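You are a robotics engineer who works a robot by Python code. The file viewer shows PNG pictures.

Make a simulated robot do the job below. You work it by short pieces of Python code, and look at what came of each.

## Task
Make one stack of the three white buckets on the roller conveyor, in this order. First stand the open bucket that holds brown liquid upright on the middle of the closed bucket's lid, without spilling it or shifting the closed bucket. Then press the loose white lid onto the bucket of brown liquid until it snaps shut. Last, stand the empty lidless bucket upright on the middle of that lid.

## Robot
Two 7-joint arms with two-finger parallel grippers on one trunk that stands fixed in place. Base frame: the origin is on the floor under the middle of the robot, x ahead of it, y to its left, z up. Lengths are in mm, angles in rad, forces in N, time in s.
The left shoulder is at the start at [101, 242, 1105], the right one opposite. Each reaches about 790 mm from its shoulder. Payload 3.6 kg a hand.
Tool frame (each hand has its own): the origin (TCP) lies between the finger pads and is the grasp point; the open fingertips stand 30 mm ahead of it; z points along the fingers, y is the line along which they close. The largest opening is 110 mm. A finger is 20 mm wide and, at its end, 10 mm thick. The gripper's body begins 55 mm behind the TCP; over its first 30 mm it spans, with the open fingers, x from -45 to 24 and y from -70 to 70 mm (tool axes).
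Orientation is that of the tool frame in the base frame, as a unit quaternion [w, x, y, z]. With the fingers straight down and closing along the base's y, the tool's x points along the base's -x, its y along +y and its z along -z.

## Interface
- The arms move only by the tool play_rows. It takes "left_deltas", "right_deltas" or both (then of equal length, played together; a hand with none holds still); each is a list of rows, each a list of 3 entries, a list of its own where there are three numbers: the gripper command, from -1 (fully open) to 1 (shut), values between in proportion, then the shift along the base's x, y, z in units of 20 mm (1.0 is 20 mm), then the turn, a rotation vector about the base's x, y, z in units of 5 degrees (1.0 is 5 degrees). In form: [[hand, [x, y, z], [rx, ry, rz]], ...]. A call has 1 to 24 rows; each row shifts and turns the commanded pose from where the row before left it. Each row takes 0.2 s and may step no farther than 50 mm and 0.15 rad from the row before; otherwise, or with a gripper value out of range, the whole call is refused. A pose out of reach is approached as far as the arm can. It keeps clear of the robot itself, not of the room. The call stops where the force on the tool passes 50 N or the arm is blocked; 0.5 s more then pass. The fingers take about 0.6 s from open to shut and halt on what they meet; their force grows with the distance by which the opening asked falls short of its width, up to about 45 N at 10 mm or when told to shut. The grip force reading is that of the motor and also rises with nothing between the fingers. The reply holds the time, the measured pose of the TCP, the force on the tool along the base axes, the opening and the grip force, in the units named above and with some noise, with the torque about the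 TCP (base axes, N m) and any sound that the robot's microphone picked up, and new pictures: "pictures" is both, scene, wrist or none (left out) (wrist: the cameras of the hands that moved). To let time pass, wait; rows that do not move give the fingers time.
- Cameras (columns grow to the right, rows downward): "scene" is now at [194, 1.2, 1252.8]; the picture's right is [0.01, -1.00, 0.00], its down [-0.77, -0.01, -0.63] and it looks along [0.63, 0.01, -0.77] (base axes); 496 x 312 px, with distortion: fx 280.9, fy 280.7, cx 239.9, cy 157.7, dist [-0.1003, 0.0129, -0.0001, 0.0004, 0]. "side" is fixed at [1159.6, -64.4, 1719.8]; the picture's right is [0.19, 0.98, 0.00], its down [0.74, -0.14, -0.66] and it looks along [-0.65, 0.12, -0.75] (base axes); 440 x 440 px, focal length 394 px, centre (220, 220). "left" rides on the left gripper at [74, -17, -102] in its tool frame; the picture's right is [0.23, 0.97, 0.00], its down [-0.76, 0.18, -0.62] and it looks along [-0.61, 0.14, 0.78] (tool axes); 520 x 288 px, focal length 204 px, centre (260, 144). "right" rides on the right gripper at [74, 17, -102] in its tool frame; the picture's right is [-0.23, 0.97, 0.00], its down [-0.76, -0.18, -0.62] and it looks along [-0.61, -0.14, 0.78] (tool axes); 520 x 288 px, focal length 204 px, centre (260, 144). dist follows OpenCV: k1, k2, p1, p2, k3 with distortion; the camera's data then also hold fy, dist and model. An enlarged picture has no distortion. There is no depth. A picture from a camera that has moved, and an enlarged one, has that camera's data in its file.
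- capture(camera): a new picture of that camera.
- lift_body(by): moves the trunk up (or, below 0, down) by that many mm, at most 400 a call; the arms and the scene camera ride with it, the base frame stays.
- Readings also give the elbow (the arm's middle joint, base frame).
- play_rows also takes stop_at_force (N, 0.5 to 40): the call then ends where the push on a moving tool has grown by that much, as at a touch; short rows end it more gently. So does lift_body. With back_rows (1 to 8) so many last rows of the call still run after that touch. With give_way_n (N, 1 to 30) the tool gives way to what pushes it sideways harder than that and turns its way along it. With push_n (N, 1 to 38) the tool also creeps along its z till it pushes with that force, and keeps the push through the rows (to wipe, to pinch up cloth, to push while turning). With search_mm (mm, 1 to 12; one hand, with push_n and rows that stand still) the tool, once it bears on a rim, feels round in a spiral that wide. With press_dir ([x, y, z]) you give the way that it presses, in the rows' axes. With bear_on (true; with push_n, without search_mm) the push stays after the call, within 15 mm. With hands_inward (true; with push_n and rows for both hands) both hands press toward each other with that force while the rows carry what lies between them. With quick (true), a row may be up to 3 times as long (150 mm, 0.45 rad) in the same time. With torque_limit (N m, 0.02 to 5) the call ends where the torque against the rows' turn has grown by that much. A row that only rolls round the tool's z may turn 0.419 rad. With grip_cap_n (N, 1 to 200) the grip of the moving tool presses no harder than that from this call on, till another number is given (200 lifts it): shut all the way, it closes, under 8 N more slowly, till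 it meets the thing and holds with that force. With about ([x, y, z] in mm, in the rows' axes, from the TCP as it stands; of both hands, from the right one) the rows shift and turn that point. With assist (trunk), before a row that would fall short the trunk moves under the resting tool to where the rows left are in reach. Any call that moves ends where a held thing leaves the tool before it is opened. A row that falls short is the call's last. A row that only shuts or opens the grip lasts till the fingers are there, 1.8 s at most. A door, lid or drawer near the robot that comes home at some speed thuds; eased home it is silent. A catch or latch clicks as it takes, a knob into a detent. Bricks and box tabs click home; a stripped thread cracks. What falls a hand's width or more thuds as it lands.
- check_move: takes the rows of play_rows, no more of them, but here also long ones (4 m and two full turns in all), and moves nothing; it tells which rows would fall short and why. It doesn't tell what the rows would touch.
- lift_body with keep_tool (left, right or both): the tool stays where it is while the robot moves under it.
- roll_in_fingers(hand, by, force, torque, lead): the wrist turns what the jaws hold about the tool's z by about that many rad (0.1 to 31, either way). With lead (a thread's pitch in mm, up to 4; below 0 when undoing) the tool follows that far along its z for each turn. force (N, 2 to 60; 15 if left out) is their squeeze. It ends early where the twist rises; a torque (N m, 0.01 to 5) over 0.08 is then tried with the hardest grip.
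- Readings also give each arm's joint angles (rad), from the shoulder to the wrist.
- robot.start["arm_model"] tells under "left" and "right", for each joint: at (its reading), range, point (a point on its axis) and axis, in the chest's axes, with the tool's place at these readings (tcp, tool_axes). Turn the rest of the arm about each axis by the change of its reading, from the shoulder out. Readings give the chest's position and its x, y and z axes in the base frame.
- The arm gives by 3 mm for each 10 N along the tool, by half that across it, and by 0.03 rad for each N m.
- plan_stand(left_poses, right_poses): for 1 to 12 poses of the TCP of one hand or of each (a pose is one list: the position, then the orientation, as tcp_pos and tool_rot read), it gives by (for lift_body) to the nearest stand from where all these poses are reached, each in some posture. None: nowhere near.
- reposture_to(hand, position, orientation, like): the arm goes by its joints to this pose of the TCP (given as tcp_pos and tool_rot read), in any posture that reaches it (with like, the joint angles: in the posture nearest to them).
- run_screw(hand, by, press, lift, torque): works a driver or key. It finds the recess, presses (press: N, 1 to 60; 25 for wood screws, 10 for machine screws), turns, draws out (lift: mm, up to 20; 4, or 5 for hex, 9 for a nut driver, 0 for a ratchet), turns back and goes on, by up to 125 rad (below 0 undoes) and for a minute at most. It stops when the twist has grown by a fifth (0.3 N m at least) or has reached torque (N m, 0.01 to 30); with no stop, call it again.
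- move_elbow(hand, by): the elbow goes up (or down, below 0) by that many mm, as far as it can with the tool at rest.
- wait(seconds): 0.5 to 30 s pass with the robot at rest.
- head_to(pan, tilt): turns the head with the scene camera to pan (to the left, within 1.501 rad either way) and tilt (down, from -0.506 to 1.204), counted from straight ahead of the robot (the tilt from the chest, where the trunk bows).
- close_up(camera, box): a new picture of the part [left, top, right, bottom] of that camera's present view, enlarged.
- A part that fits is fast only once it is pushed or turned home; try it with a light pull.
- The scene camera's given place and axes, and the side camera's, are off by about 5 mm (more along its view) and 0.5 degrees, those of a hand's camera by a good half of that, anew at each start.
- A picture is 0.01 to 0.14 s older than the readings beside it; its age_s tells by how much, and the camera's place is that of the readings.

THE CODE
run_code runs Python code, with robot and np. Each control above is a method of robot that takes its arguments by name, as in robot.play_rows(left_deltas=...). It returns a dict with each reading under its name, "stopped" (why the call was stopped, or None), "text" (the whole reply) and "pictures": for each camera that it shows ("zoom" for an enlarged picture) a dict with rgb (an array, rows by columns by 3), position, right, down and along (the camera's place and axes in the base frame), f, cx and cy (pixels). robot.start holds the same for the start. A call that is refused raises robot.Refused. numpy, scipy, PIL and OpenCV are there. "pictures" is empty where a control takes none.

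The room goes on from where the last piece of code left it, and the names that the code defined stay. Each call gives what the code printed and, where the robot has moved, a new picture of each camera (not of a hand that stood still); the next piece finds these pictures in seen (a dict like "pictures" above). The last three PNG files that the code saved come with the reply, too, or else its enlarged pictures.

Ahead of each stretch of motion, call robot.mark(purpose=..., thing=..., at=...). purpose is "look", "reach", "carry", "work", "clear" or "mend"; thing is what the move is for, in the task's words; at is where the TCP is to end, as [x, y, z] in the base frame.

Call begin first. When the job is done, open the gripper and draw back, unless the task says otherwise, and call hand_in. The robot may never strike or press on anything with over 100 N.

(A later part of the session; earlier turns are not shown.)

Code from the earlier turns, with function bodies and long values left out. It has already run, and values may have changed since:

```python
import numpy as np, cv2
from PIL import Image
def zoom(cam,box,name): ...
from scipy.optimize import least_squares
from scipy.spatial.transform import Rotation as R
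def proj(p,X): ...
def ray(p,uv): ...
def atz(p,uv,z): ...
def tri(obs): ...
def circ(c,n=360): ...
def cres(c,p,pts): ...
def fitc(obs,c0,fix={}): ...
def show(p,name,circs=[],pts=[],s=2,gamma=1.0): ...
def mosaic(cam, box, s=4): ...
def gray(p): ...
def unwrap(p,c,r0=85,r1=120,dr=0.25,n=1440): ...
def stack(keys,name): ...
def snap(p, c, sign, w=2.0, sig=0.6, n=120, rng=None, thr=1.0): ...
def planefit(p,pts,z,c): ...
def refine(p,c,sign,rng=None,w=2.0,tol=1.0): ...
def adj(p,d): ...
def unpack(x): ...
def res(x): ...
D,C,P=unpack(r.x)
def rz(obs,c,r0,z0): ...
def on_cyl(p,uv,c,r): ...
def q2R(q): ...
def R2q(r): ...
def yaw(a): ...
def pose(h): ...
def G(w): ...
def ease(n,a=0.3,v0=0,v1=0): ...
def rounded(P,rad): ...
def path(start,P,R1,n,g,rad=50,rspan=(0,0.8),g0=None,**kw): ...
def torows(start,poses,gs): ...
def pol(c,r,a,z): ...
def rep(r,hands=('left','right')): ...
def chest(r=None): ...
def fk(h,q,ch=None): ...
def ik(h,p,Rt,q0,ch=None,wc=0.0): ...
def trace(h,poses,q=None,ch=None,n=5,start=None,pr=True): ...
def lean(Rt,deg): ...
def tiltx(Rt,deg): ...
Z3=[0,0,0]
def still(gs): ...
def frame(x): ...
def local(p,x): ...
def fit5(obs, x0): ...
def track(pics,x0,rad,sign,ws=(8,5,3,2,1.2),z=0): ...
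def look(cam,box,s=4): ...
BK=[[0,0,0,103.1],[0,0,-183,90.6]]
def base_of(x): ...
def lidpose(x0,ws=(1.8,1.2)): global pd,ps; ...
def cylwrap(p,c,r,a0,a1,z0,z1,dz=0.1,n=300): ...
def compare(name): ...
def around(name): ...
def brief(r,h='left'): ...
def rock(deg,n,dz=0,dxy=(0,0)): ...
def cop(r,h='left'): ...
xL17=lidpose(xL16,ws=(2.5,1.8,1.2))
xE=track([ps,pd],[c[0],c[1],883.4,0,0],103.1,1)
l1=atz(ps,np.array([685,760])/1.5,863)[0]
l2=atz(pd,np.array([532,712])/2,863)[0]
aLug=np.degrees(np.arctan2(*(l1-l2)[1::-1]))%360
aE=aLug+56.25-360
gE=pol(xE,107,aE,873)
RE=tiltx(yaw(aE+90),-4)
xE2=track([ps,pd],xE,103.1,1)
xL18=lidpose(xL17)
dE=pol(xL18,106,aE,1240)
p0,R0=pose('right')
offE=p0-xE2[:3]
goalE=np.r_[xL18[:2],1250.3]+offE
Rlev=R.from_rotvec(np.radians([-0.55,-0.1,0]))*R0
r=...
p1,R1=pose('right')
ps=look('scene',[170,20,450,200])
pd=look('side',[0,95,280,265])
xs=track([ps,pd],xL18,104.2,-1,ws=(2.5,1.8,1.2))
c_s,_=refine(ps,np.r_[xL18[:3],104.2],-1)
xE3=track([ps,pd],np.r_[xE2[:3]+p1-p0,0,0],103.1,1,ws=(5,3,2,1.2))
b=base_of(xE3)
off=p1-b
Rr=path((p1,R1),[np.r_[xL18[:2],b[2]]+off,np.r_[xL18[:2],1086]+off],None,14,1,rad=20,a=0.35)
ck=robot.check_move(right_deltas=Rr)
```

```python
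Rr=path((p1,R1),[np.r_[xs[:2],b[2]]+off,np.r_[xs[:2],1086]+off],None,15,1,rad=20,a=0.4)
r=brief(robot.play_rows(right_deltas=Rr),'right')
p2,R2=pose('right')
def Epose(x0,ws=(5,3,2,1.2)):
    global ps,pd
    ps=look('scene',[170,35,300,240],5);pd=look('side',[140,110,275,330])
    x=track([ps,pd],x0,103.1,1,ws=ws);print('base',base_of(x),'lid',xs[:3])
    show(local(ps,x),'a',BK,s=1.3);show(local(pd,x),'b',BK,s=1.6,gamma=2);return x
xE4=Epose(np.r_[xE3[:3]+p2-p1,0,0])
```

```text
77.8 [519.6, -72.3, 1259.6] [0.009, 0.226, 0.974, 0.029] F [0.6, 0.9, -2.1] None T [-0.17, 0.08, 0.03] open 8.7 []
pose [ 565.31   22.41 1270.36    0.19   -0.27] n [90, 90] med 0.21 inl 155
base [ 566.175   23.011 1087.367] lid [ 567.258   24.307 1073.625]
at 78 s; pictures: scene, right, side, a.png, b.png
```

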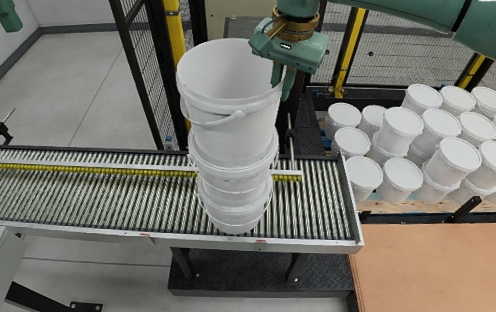

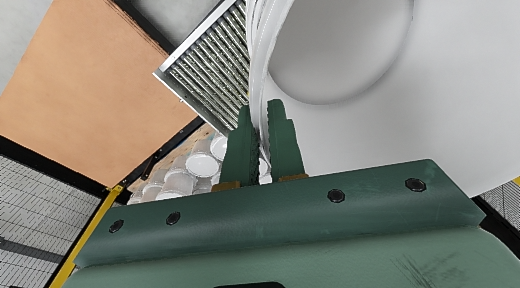

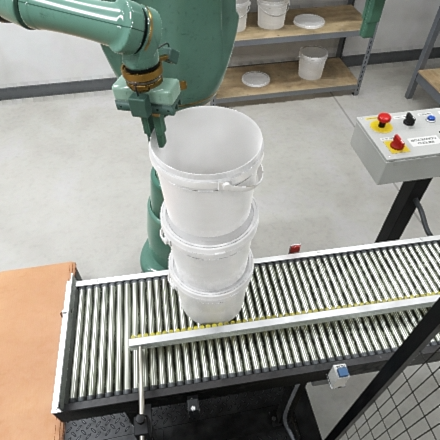

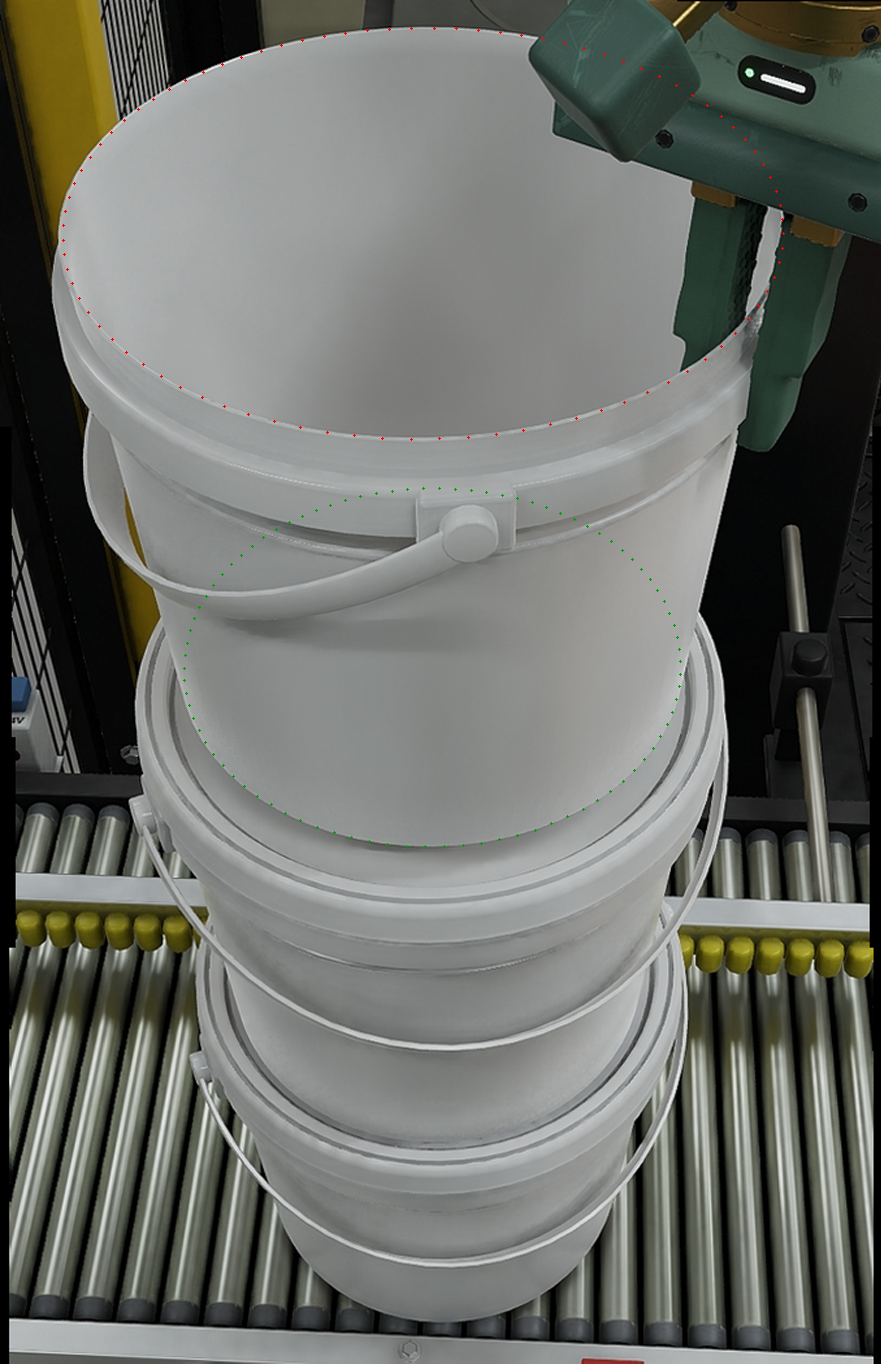

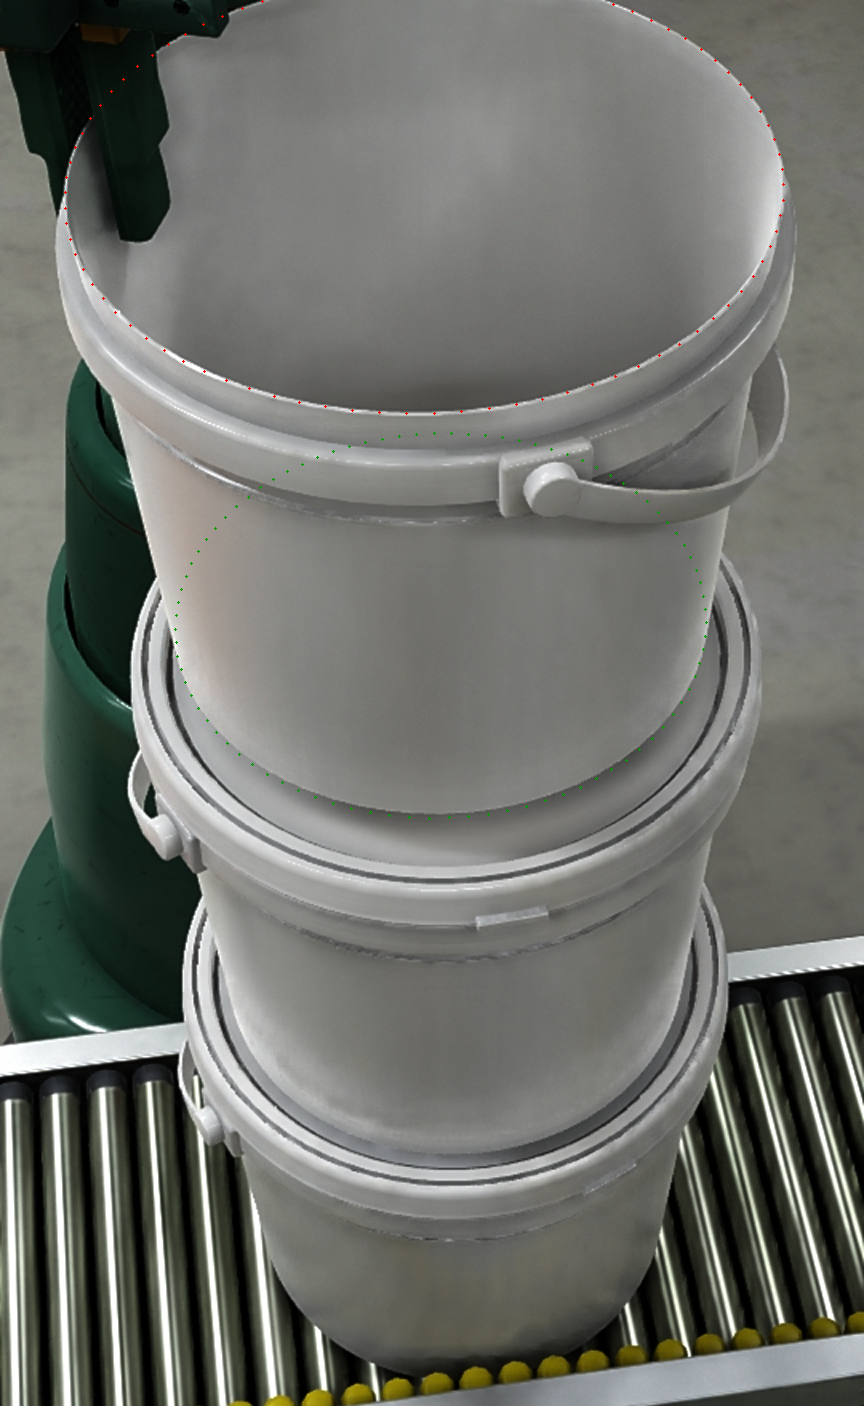

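```python
Rr=[[1,[0.8/20,0.7/20,-5/20],Z3]]*2+[[1,[0,0,-3/20],Z3],[1,[0,0,-2/20],Z3]]+[[1,[0,0,-1.2/20],Z3]]*7
r=brief(robot.play_rows(right_deltas=Rr,stop_at_force=3.5),'right')
p3,R3=pose('right')
xE5=Epose(np.r_[xE4[:3]+p3-p2,0,0])
```

```text
80.4 [521.0, -68.5, 1242.7] [0.009, 0.226, 0.974, 0.029] F [-0.1, 0.6, -1.1] None T [-0.15, 0.11, 0.0] open 8.7 ["stopped in row 10 (right hand): the force on the tool changed by as much as was asked; the commanded pose now lies on the row's line, as far along as the tool got"]
pose [ 567.48   24.13 1251.77    0.21   -0.27] n [93, 110] med 0.15 inl 173
base [ 568.339   24.813 1068.772] lid [ 567.258   24.307 1073.625]
at 80 s; pictures: scene, right, side, a.png, b.png
```

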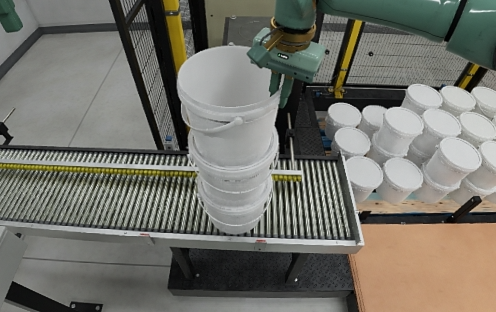

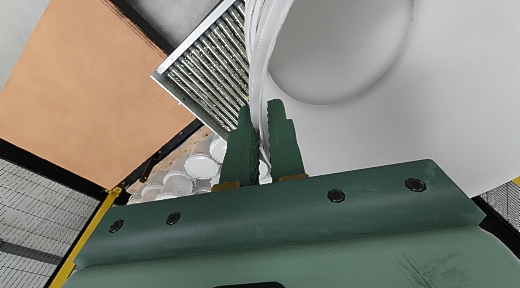

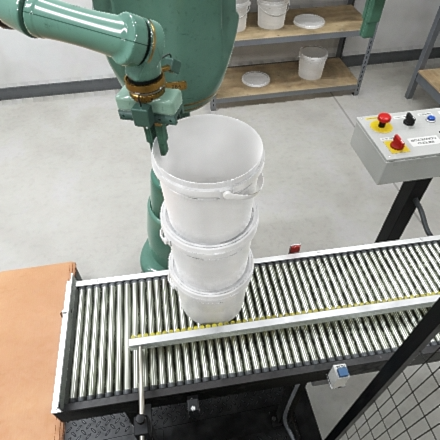

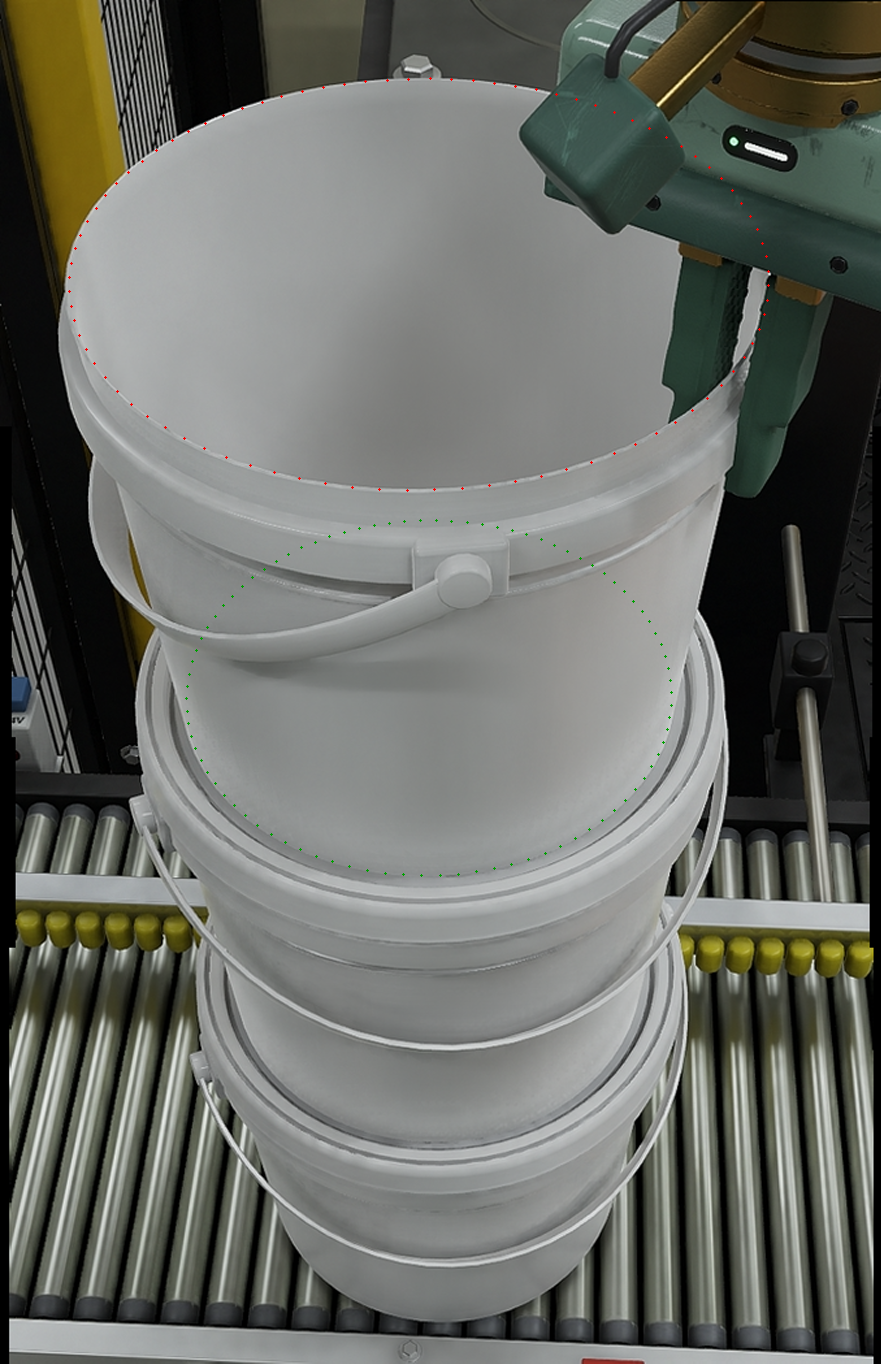

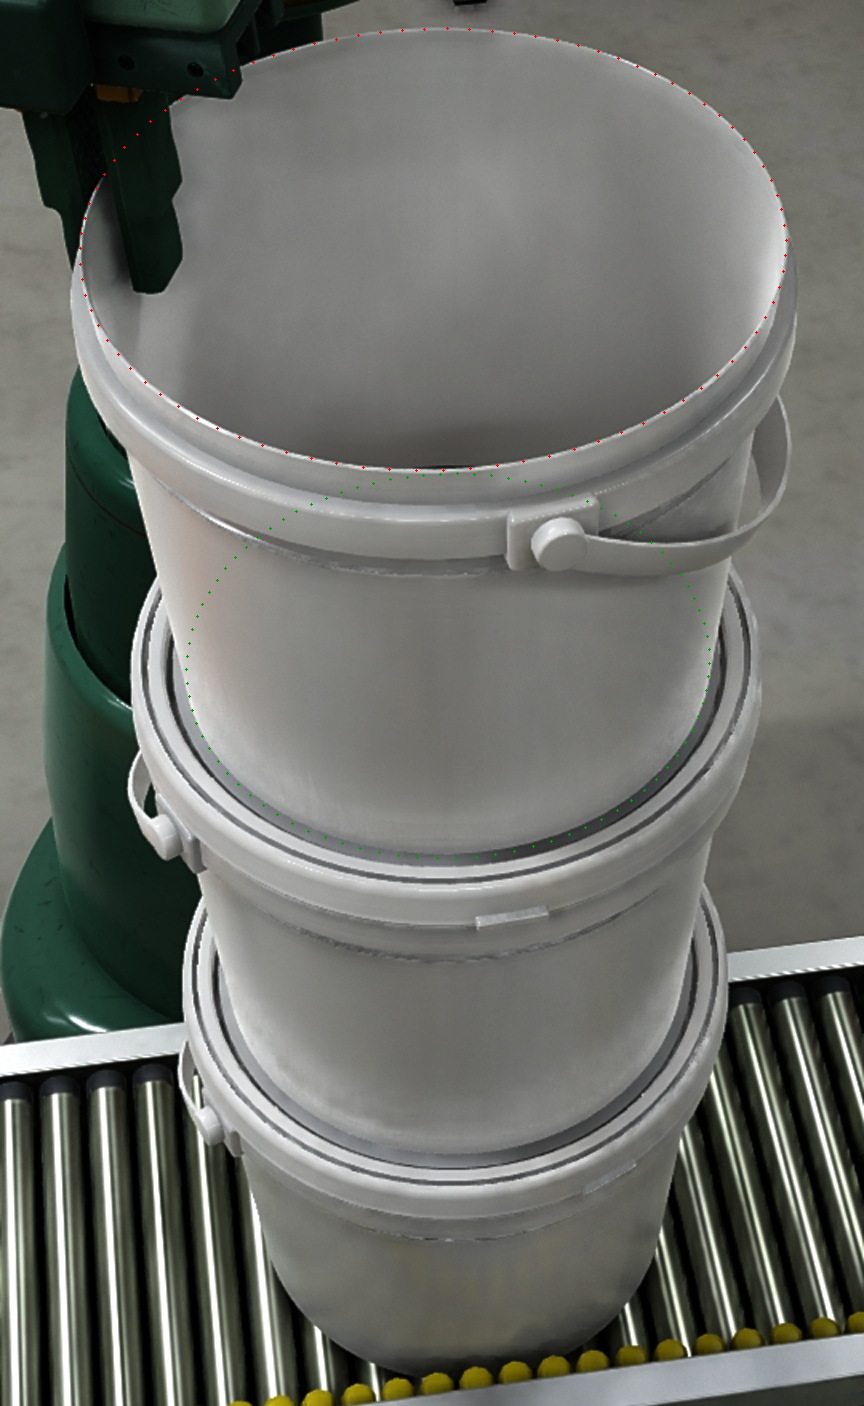

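```python
p3,R3=pose('right');up=p3-R3.apply([0,0,100]);end=np.array([450,-250,1345.])
Rr=still([G(14),G(26),G(44),G(44)])+path((p3,R3),[up,end],None,15,G(44),rad=30,a=0.5)
ck=robot.check_move(right_deltas=Rr);print(ck['text'])
if 'short' not in ck['text']:
    robot.mark(purpose='clear',thing='empty lidless bucket',at=end.tolist())
    r=brief(robot.play_rows(right_deltas=Rr),'right')
    xE6=Epose(xE5)
    for c in (np.r_[xs[:3],104.2],np.array(C['C'])):
        pts=snap(pd,c,-1,w=2.5,rng=[(0,60),(280,360)]);X=atz(pd,pts,c[2])
        f=least_squares(lambda x:np.hypot(X[:,0]-x[0],X[:,1]-x[1])-c[3],c[:2],loss='cauchy',f_scale=.5);print('lid was',c[:2].round(1),'now',f.x.round(1))
    show(ps,'a',s=1.2);Image.fromarray(mosaic('side',[0,0,440,440],3)['rgb']).save('b.png')
```

```text
every row is in reach
84.7 [449.4, -249.5, 1343.4] [0.011, 0.225, 0.974, 0.028] F [0.6, 0.9, -0.2] None T [0.0, 0.03, 0.01] open 43.8 []
pose [ 567.51   24.48 1251.51    0.08   -0.22] n [119, 120] med 0.13 inl 209
base [ 568.226   24.72  1068.507] lid [ 567.258   24.307 1073.625]
lid was [567.3  24.3] now [567.2  24.1]
lid was [568.1  23.8] now [567.9  23.7]
at 85 s; pictures: scene, right, side, a.png, b.png
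```

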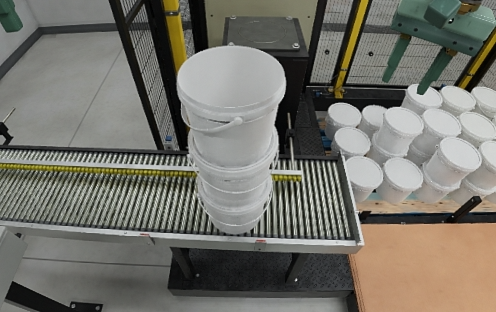

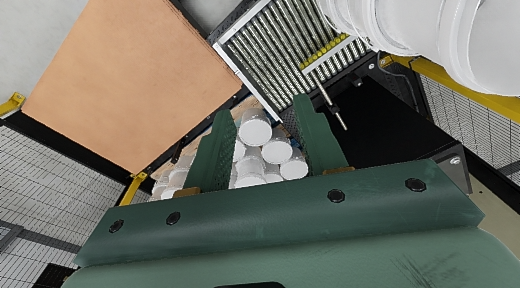

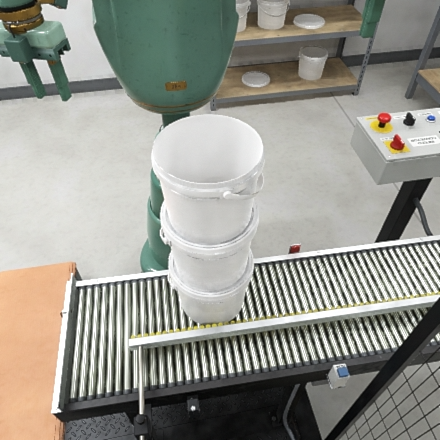

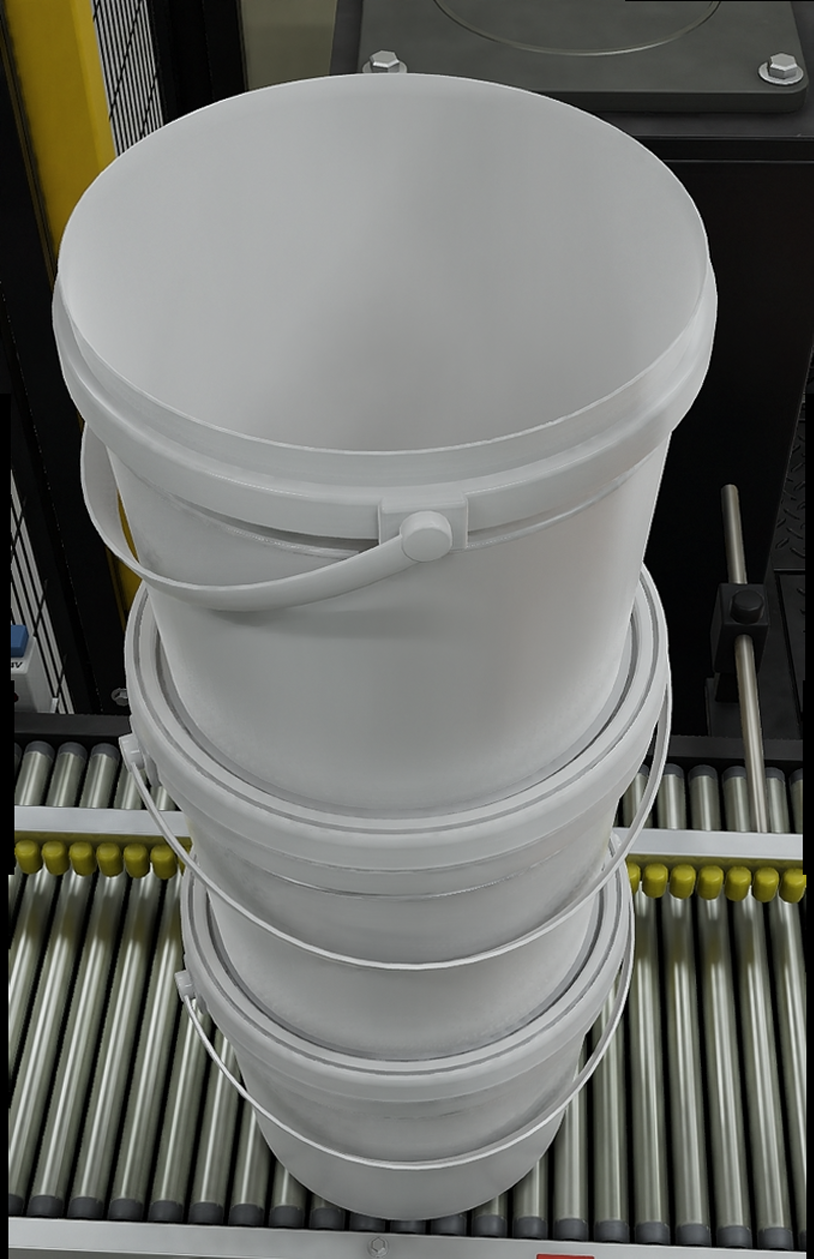

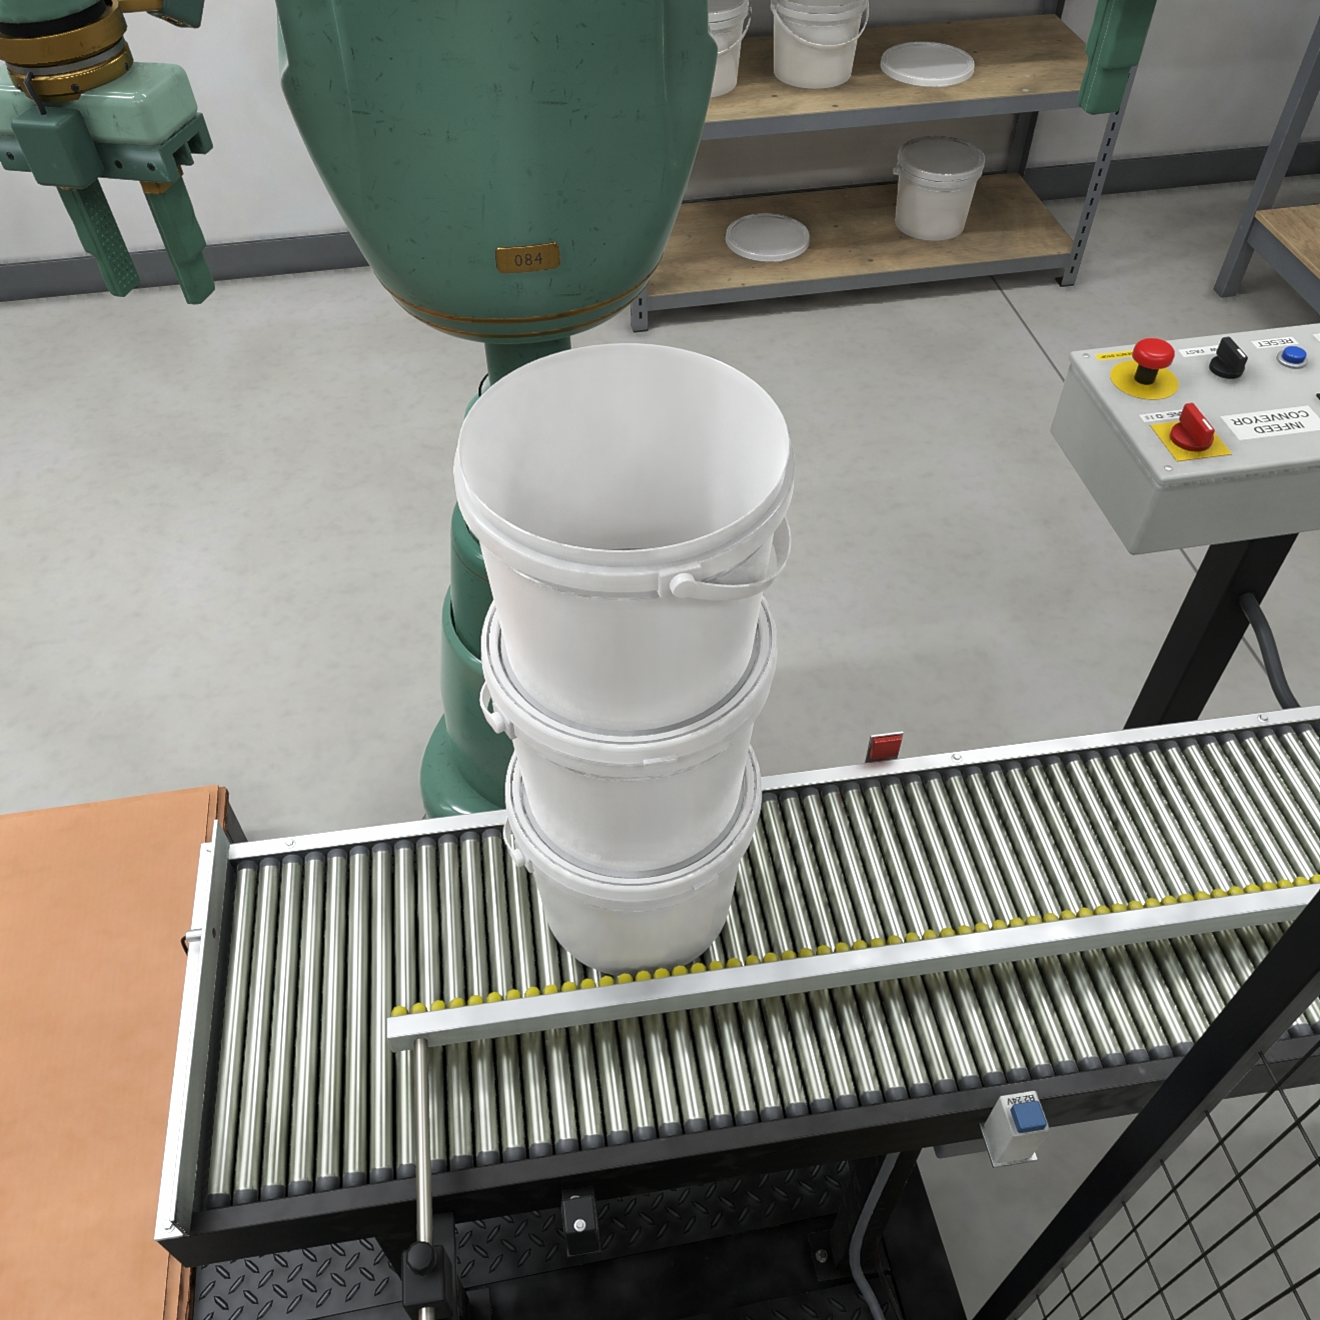

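```python
robot.mark(purpose='clear',thing='stack of buckets',at=pose('left')[0].tolist())
r=brief(robot.play_rows(left_deltas=still([-1]*3)))
xE7=track([look('scene',[170,35,300,150],4),look('side',[140,110,275,230])],xE6,103.1,1,ws=(2,1.2))
```

```text
86.1 [479.2, 340.1, 1422.2] [-0.001, 0.676, 0.737, -0.002] F [0.2, 0.1, 0.5] [-0.03, -0.14, -0.07] T [-0.01, 0.02, 0.0] open 110.0 []
pose [ 567.45   24.51 1251.45    0.08   -0.21] n [119, 119] med 0.13 inl 207
at 86 s; pictures: scene, left, side, 869_zoom.png, 870_zoom.png, 871_zoom.png
```

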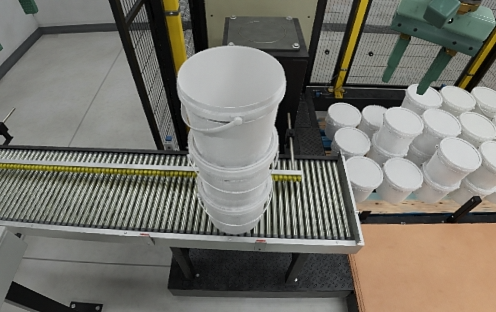

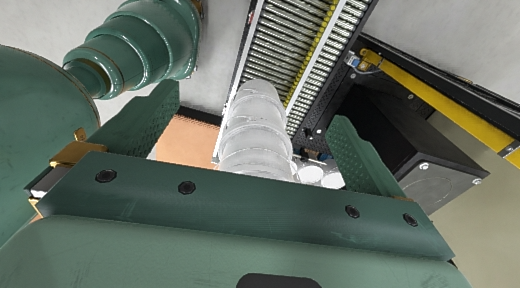

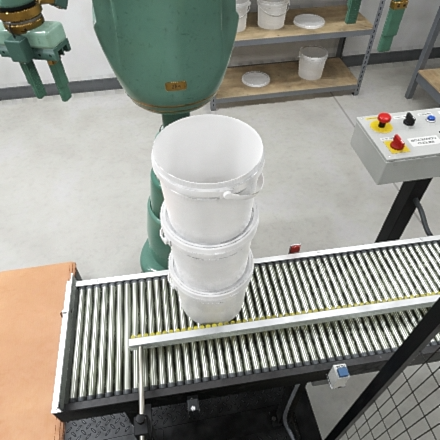

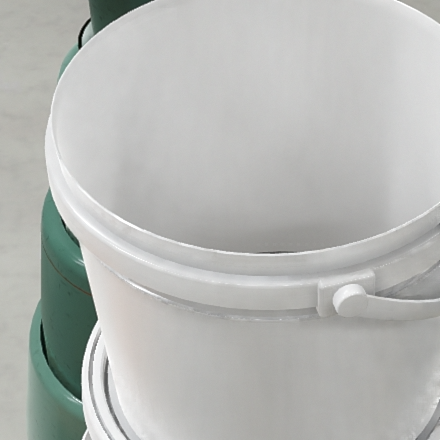

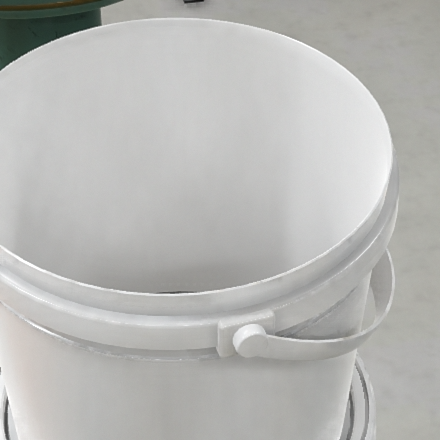

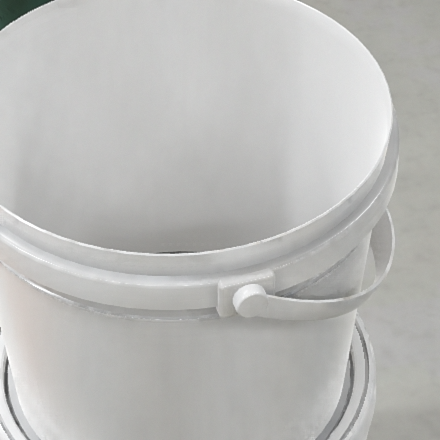

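Request:
hand_in()

```text
Handed in.
```

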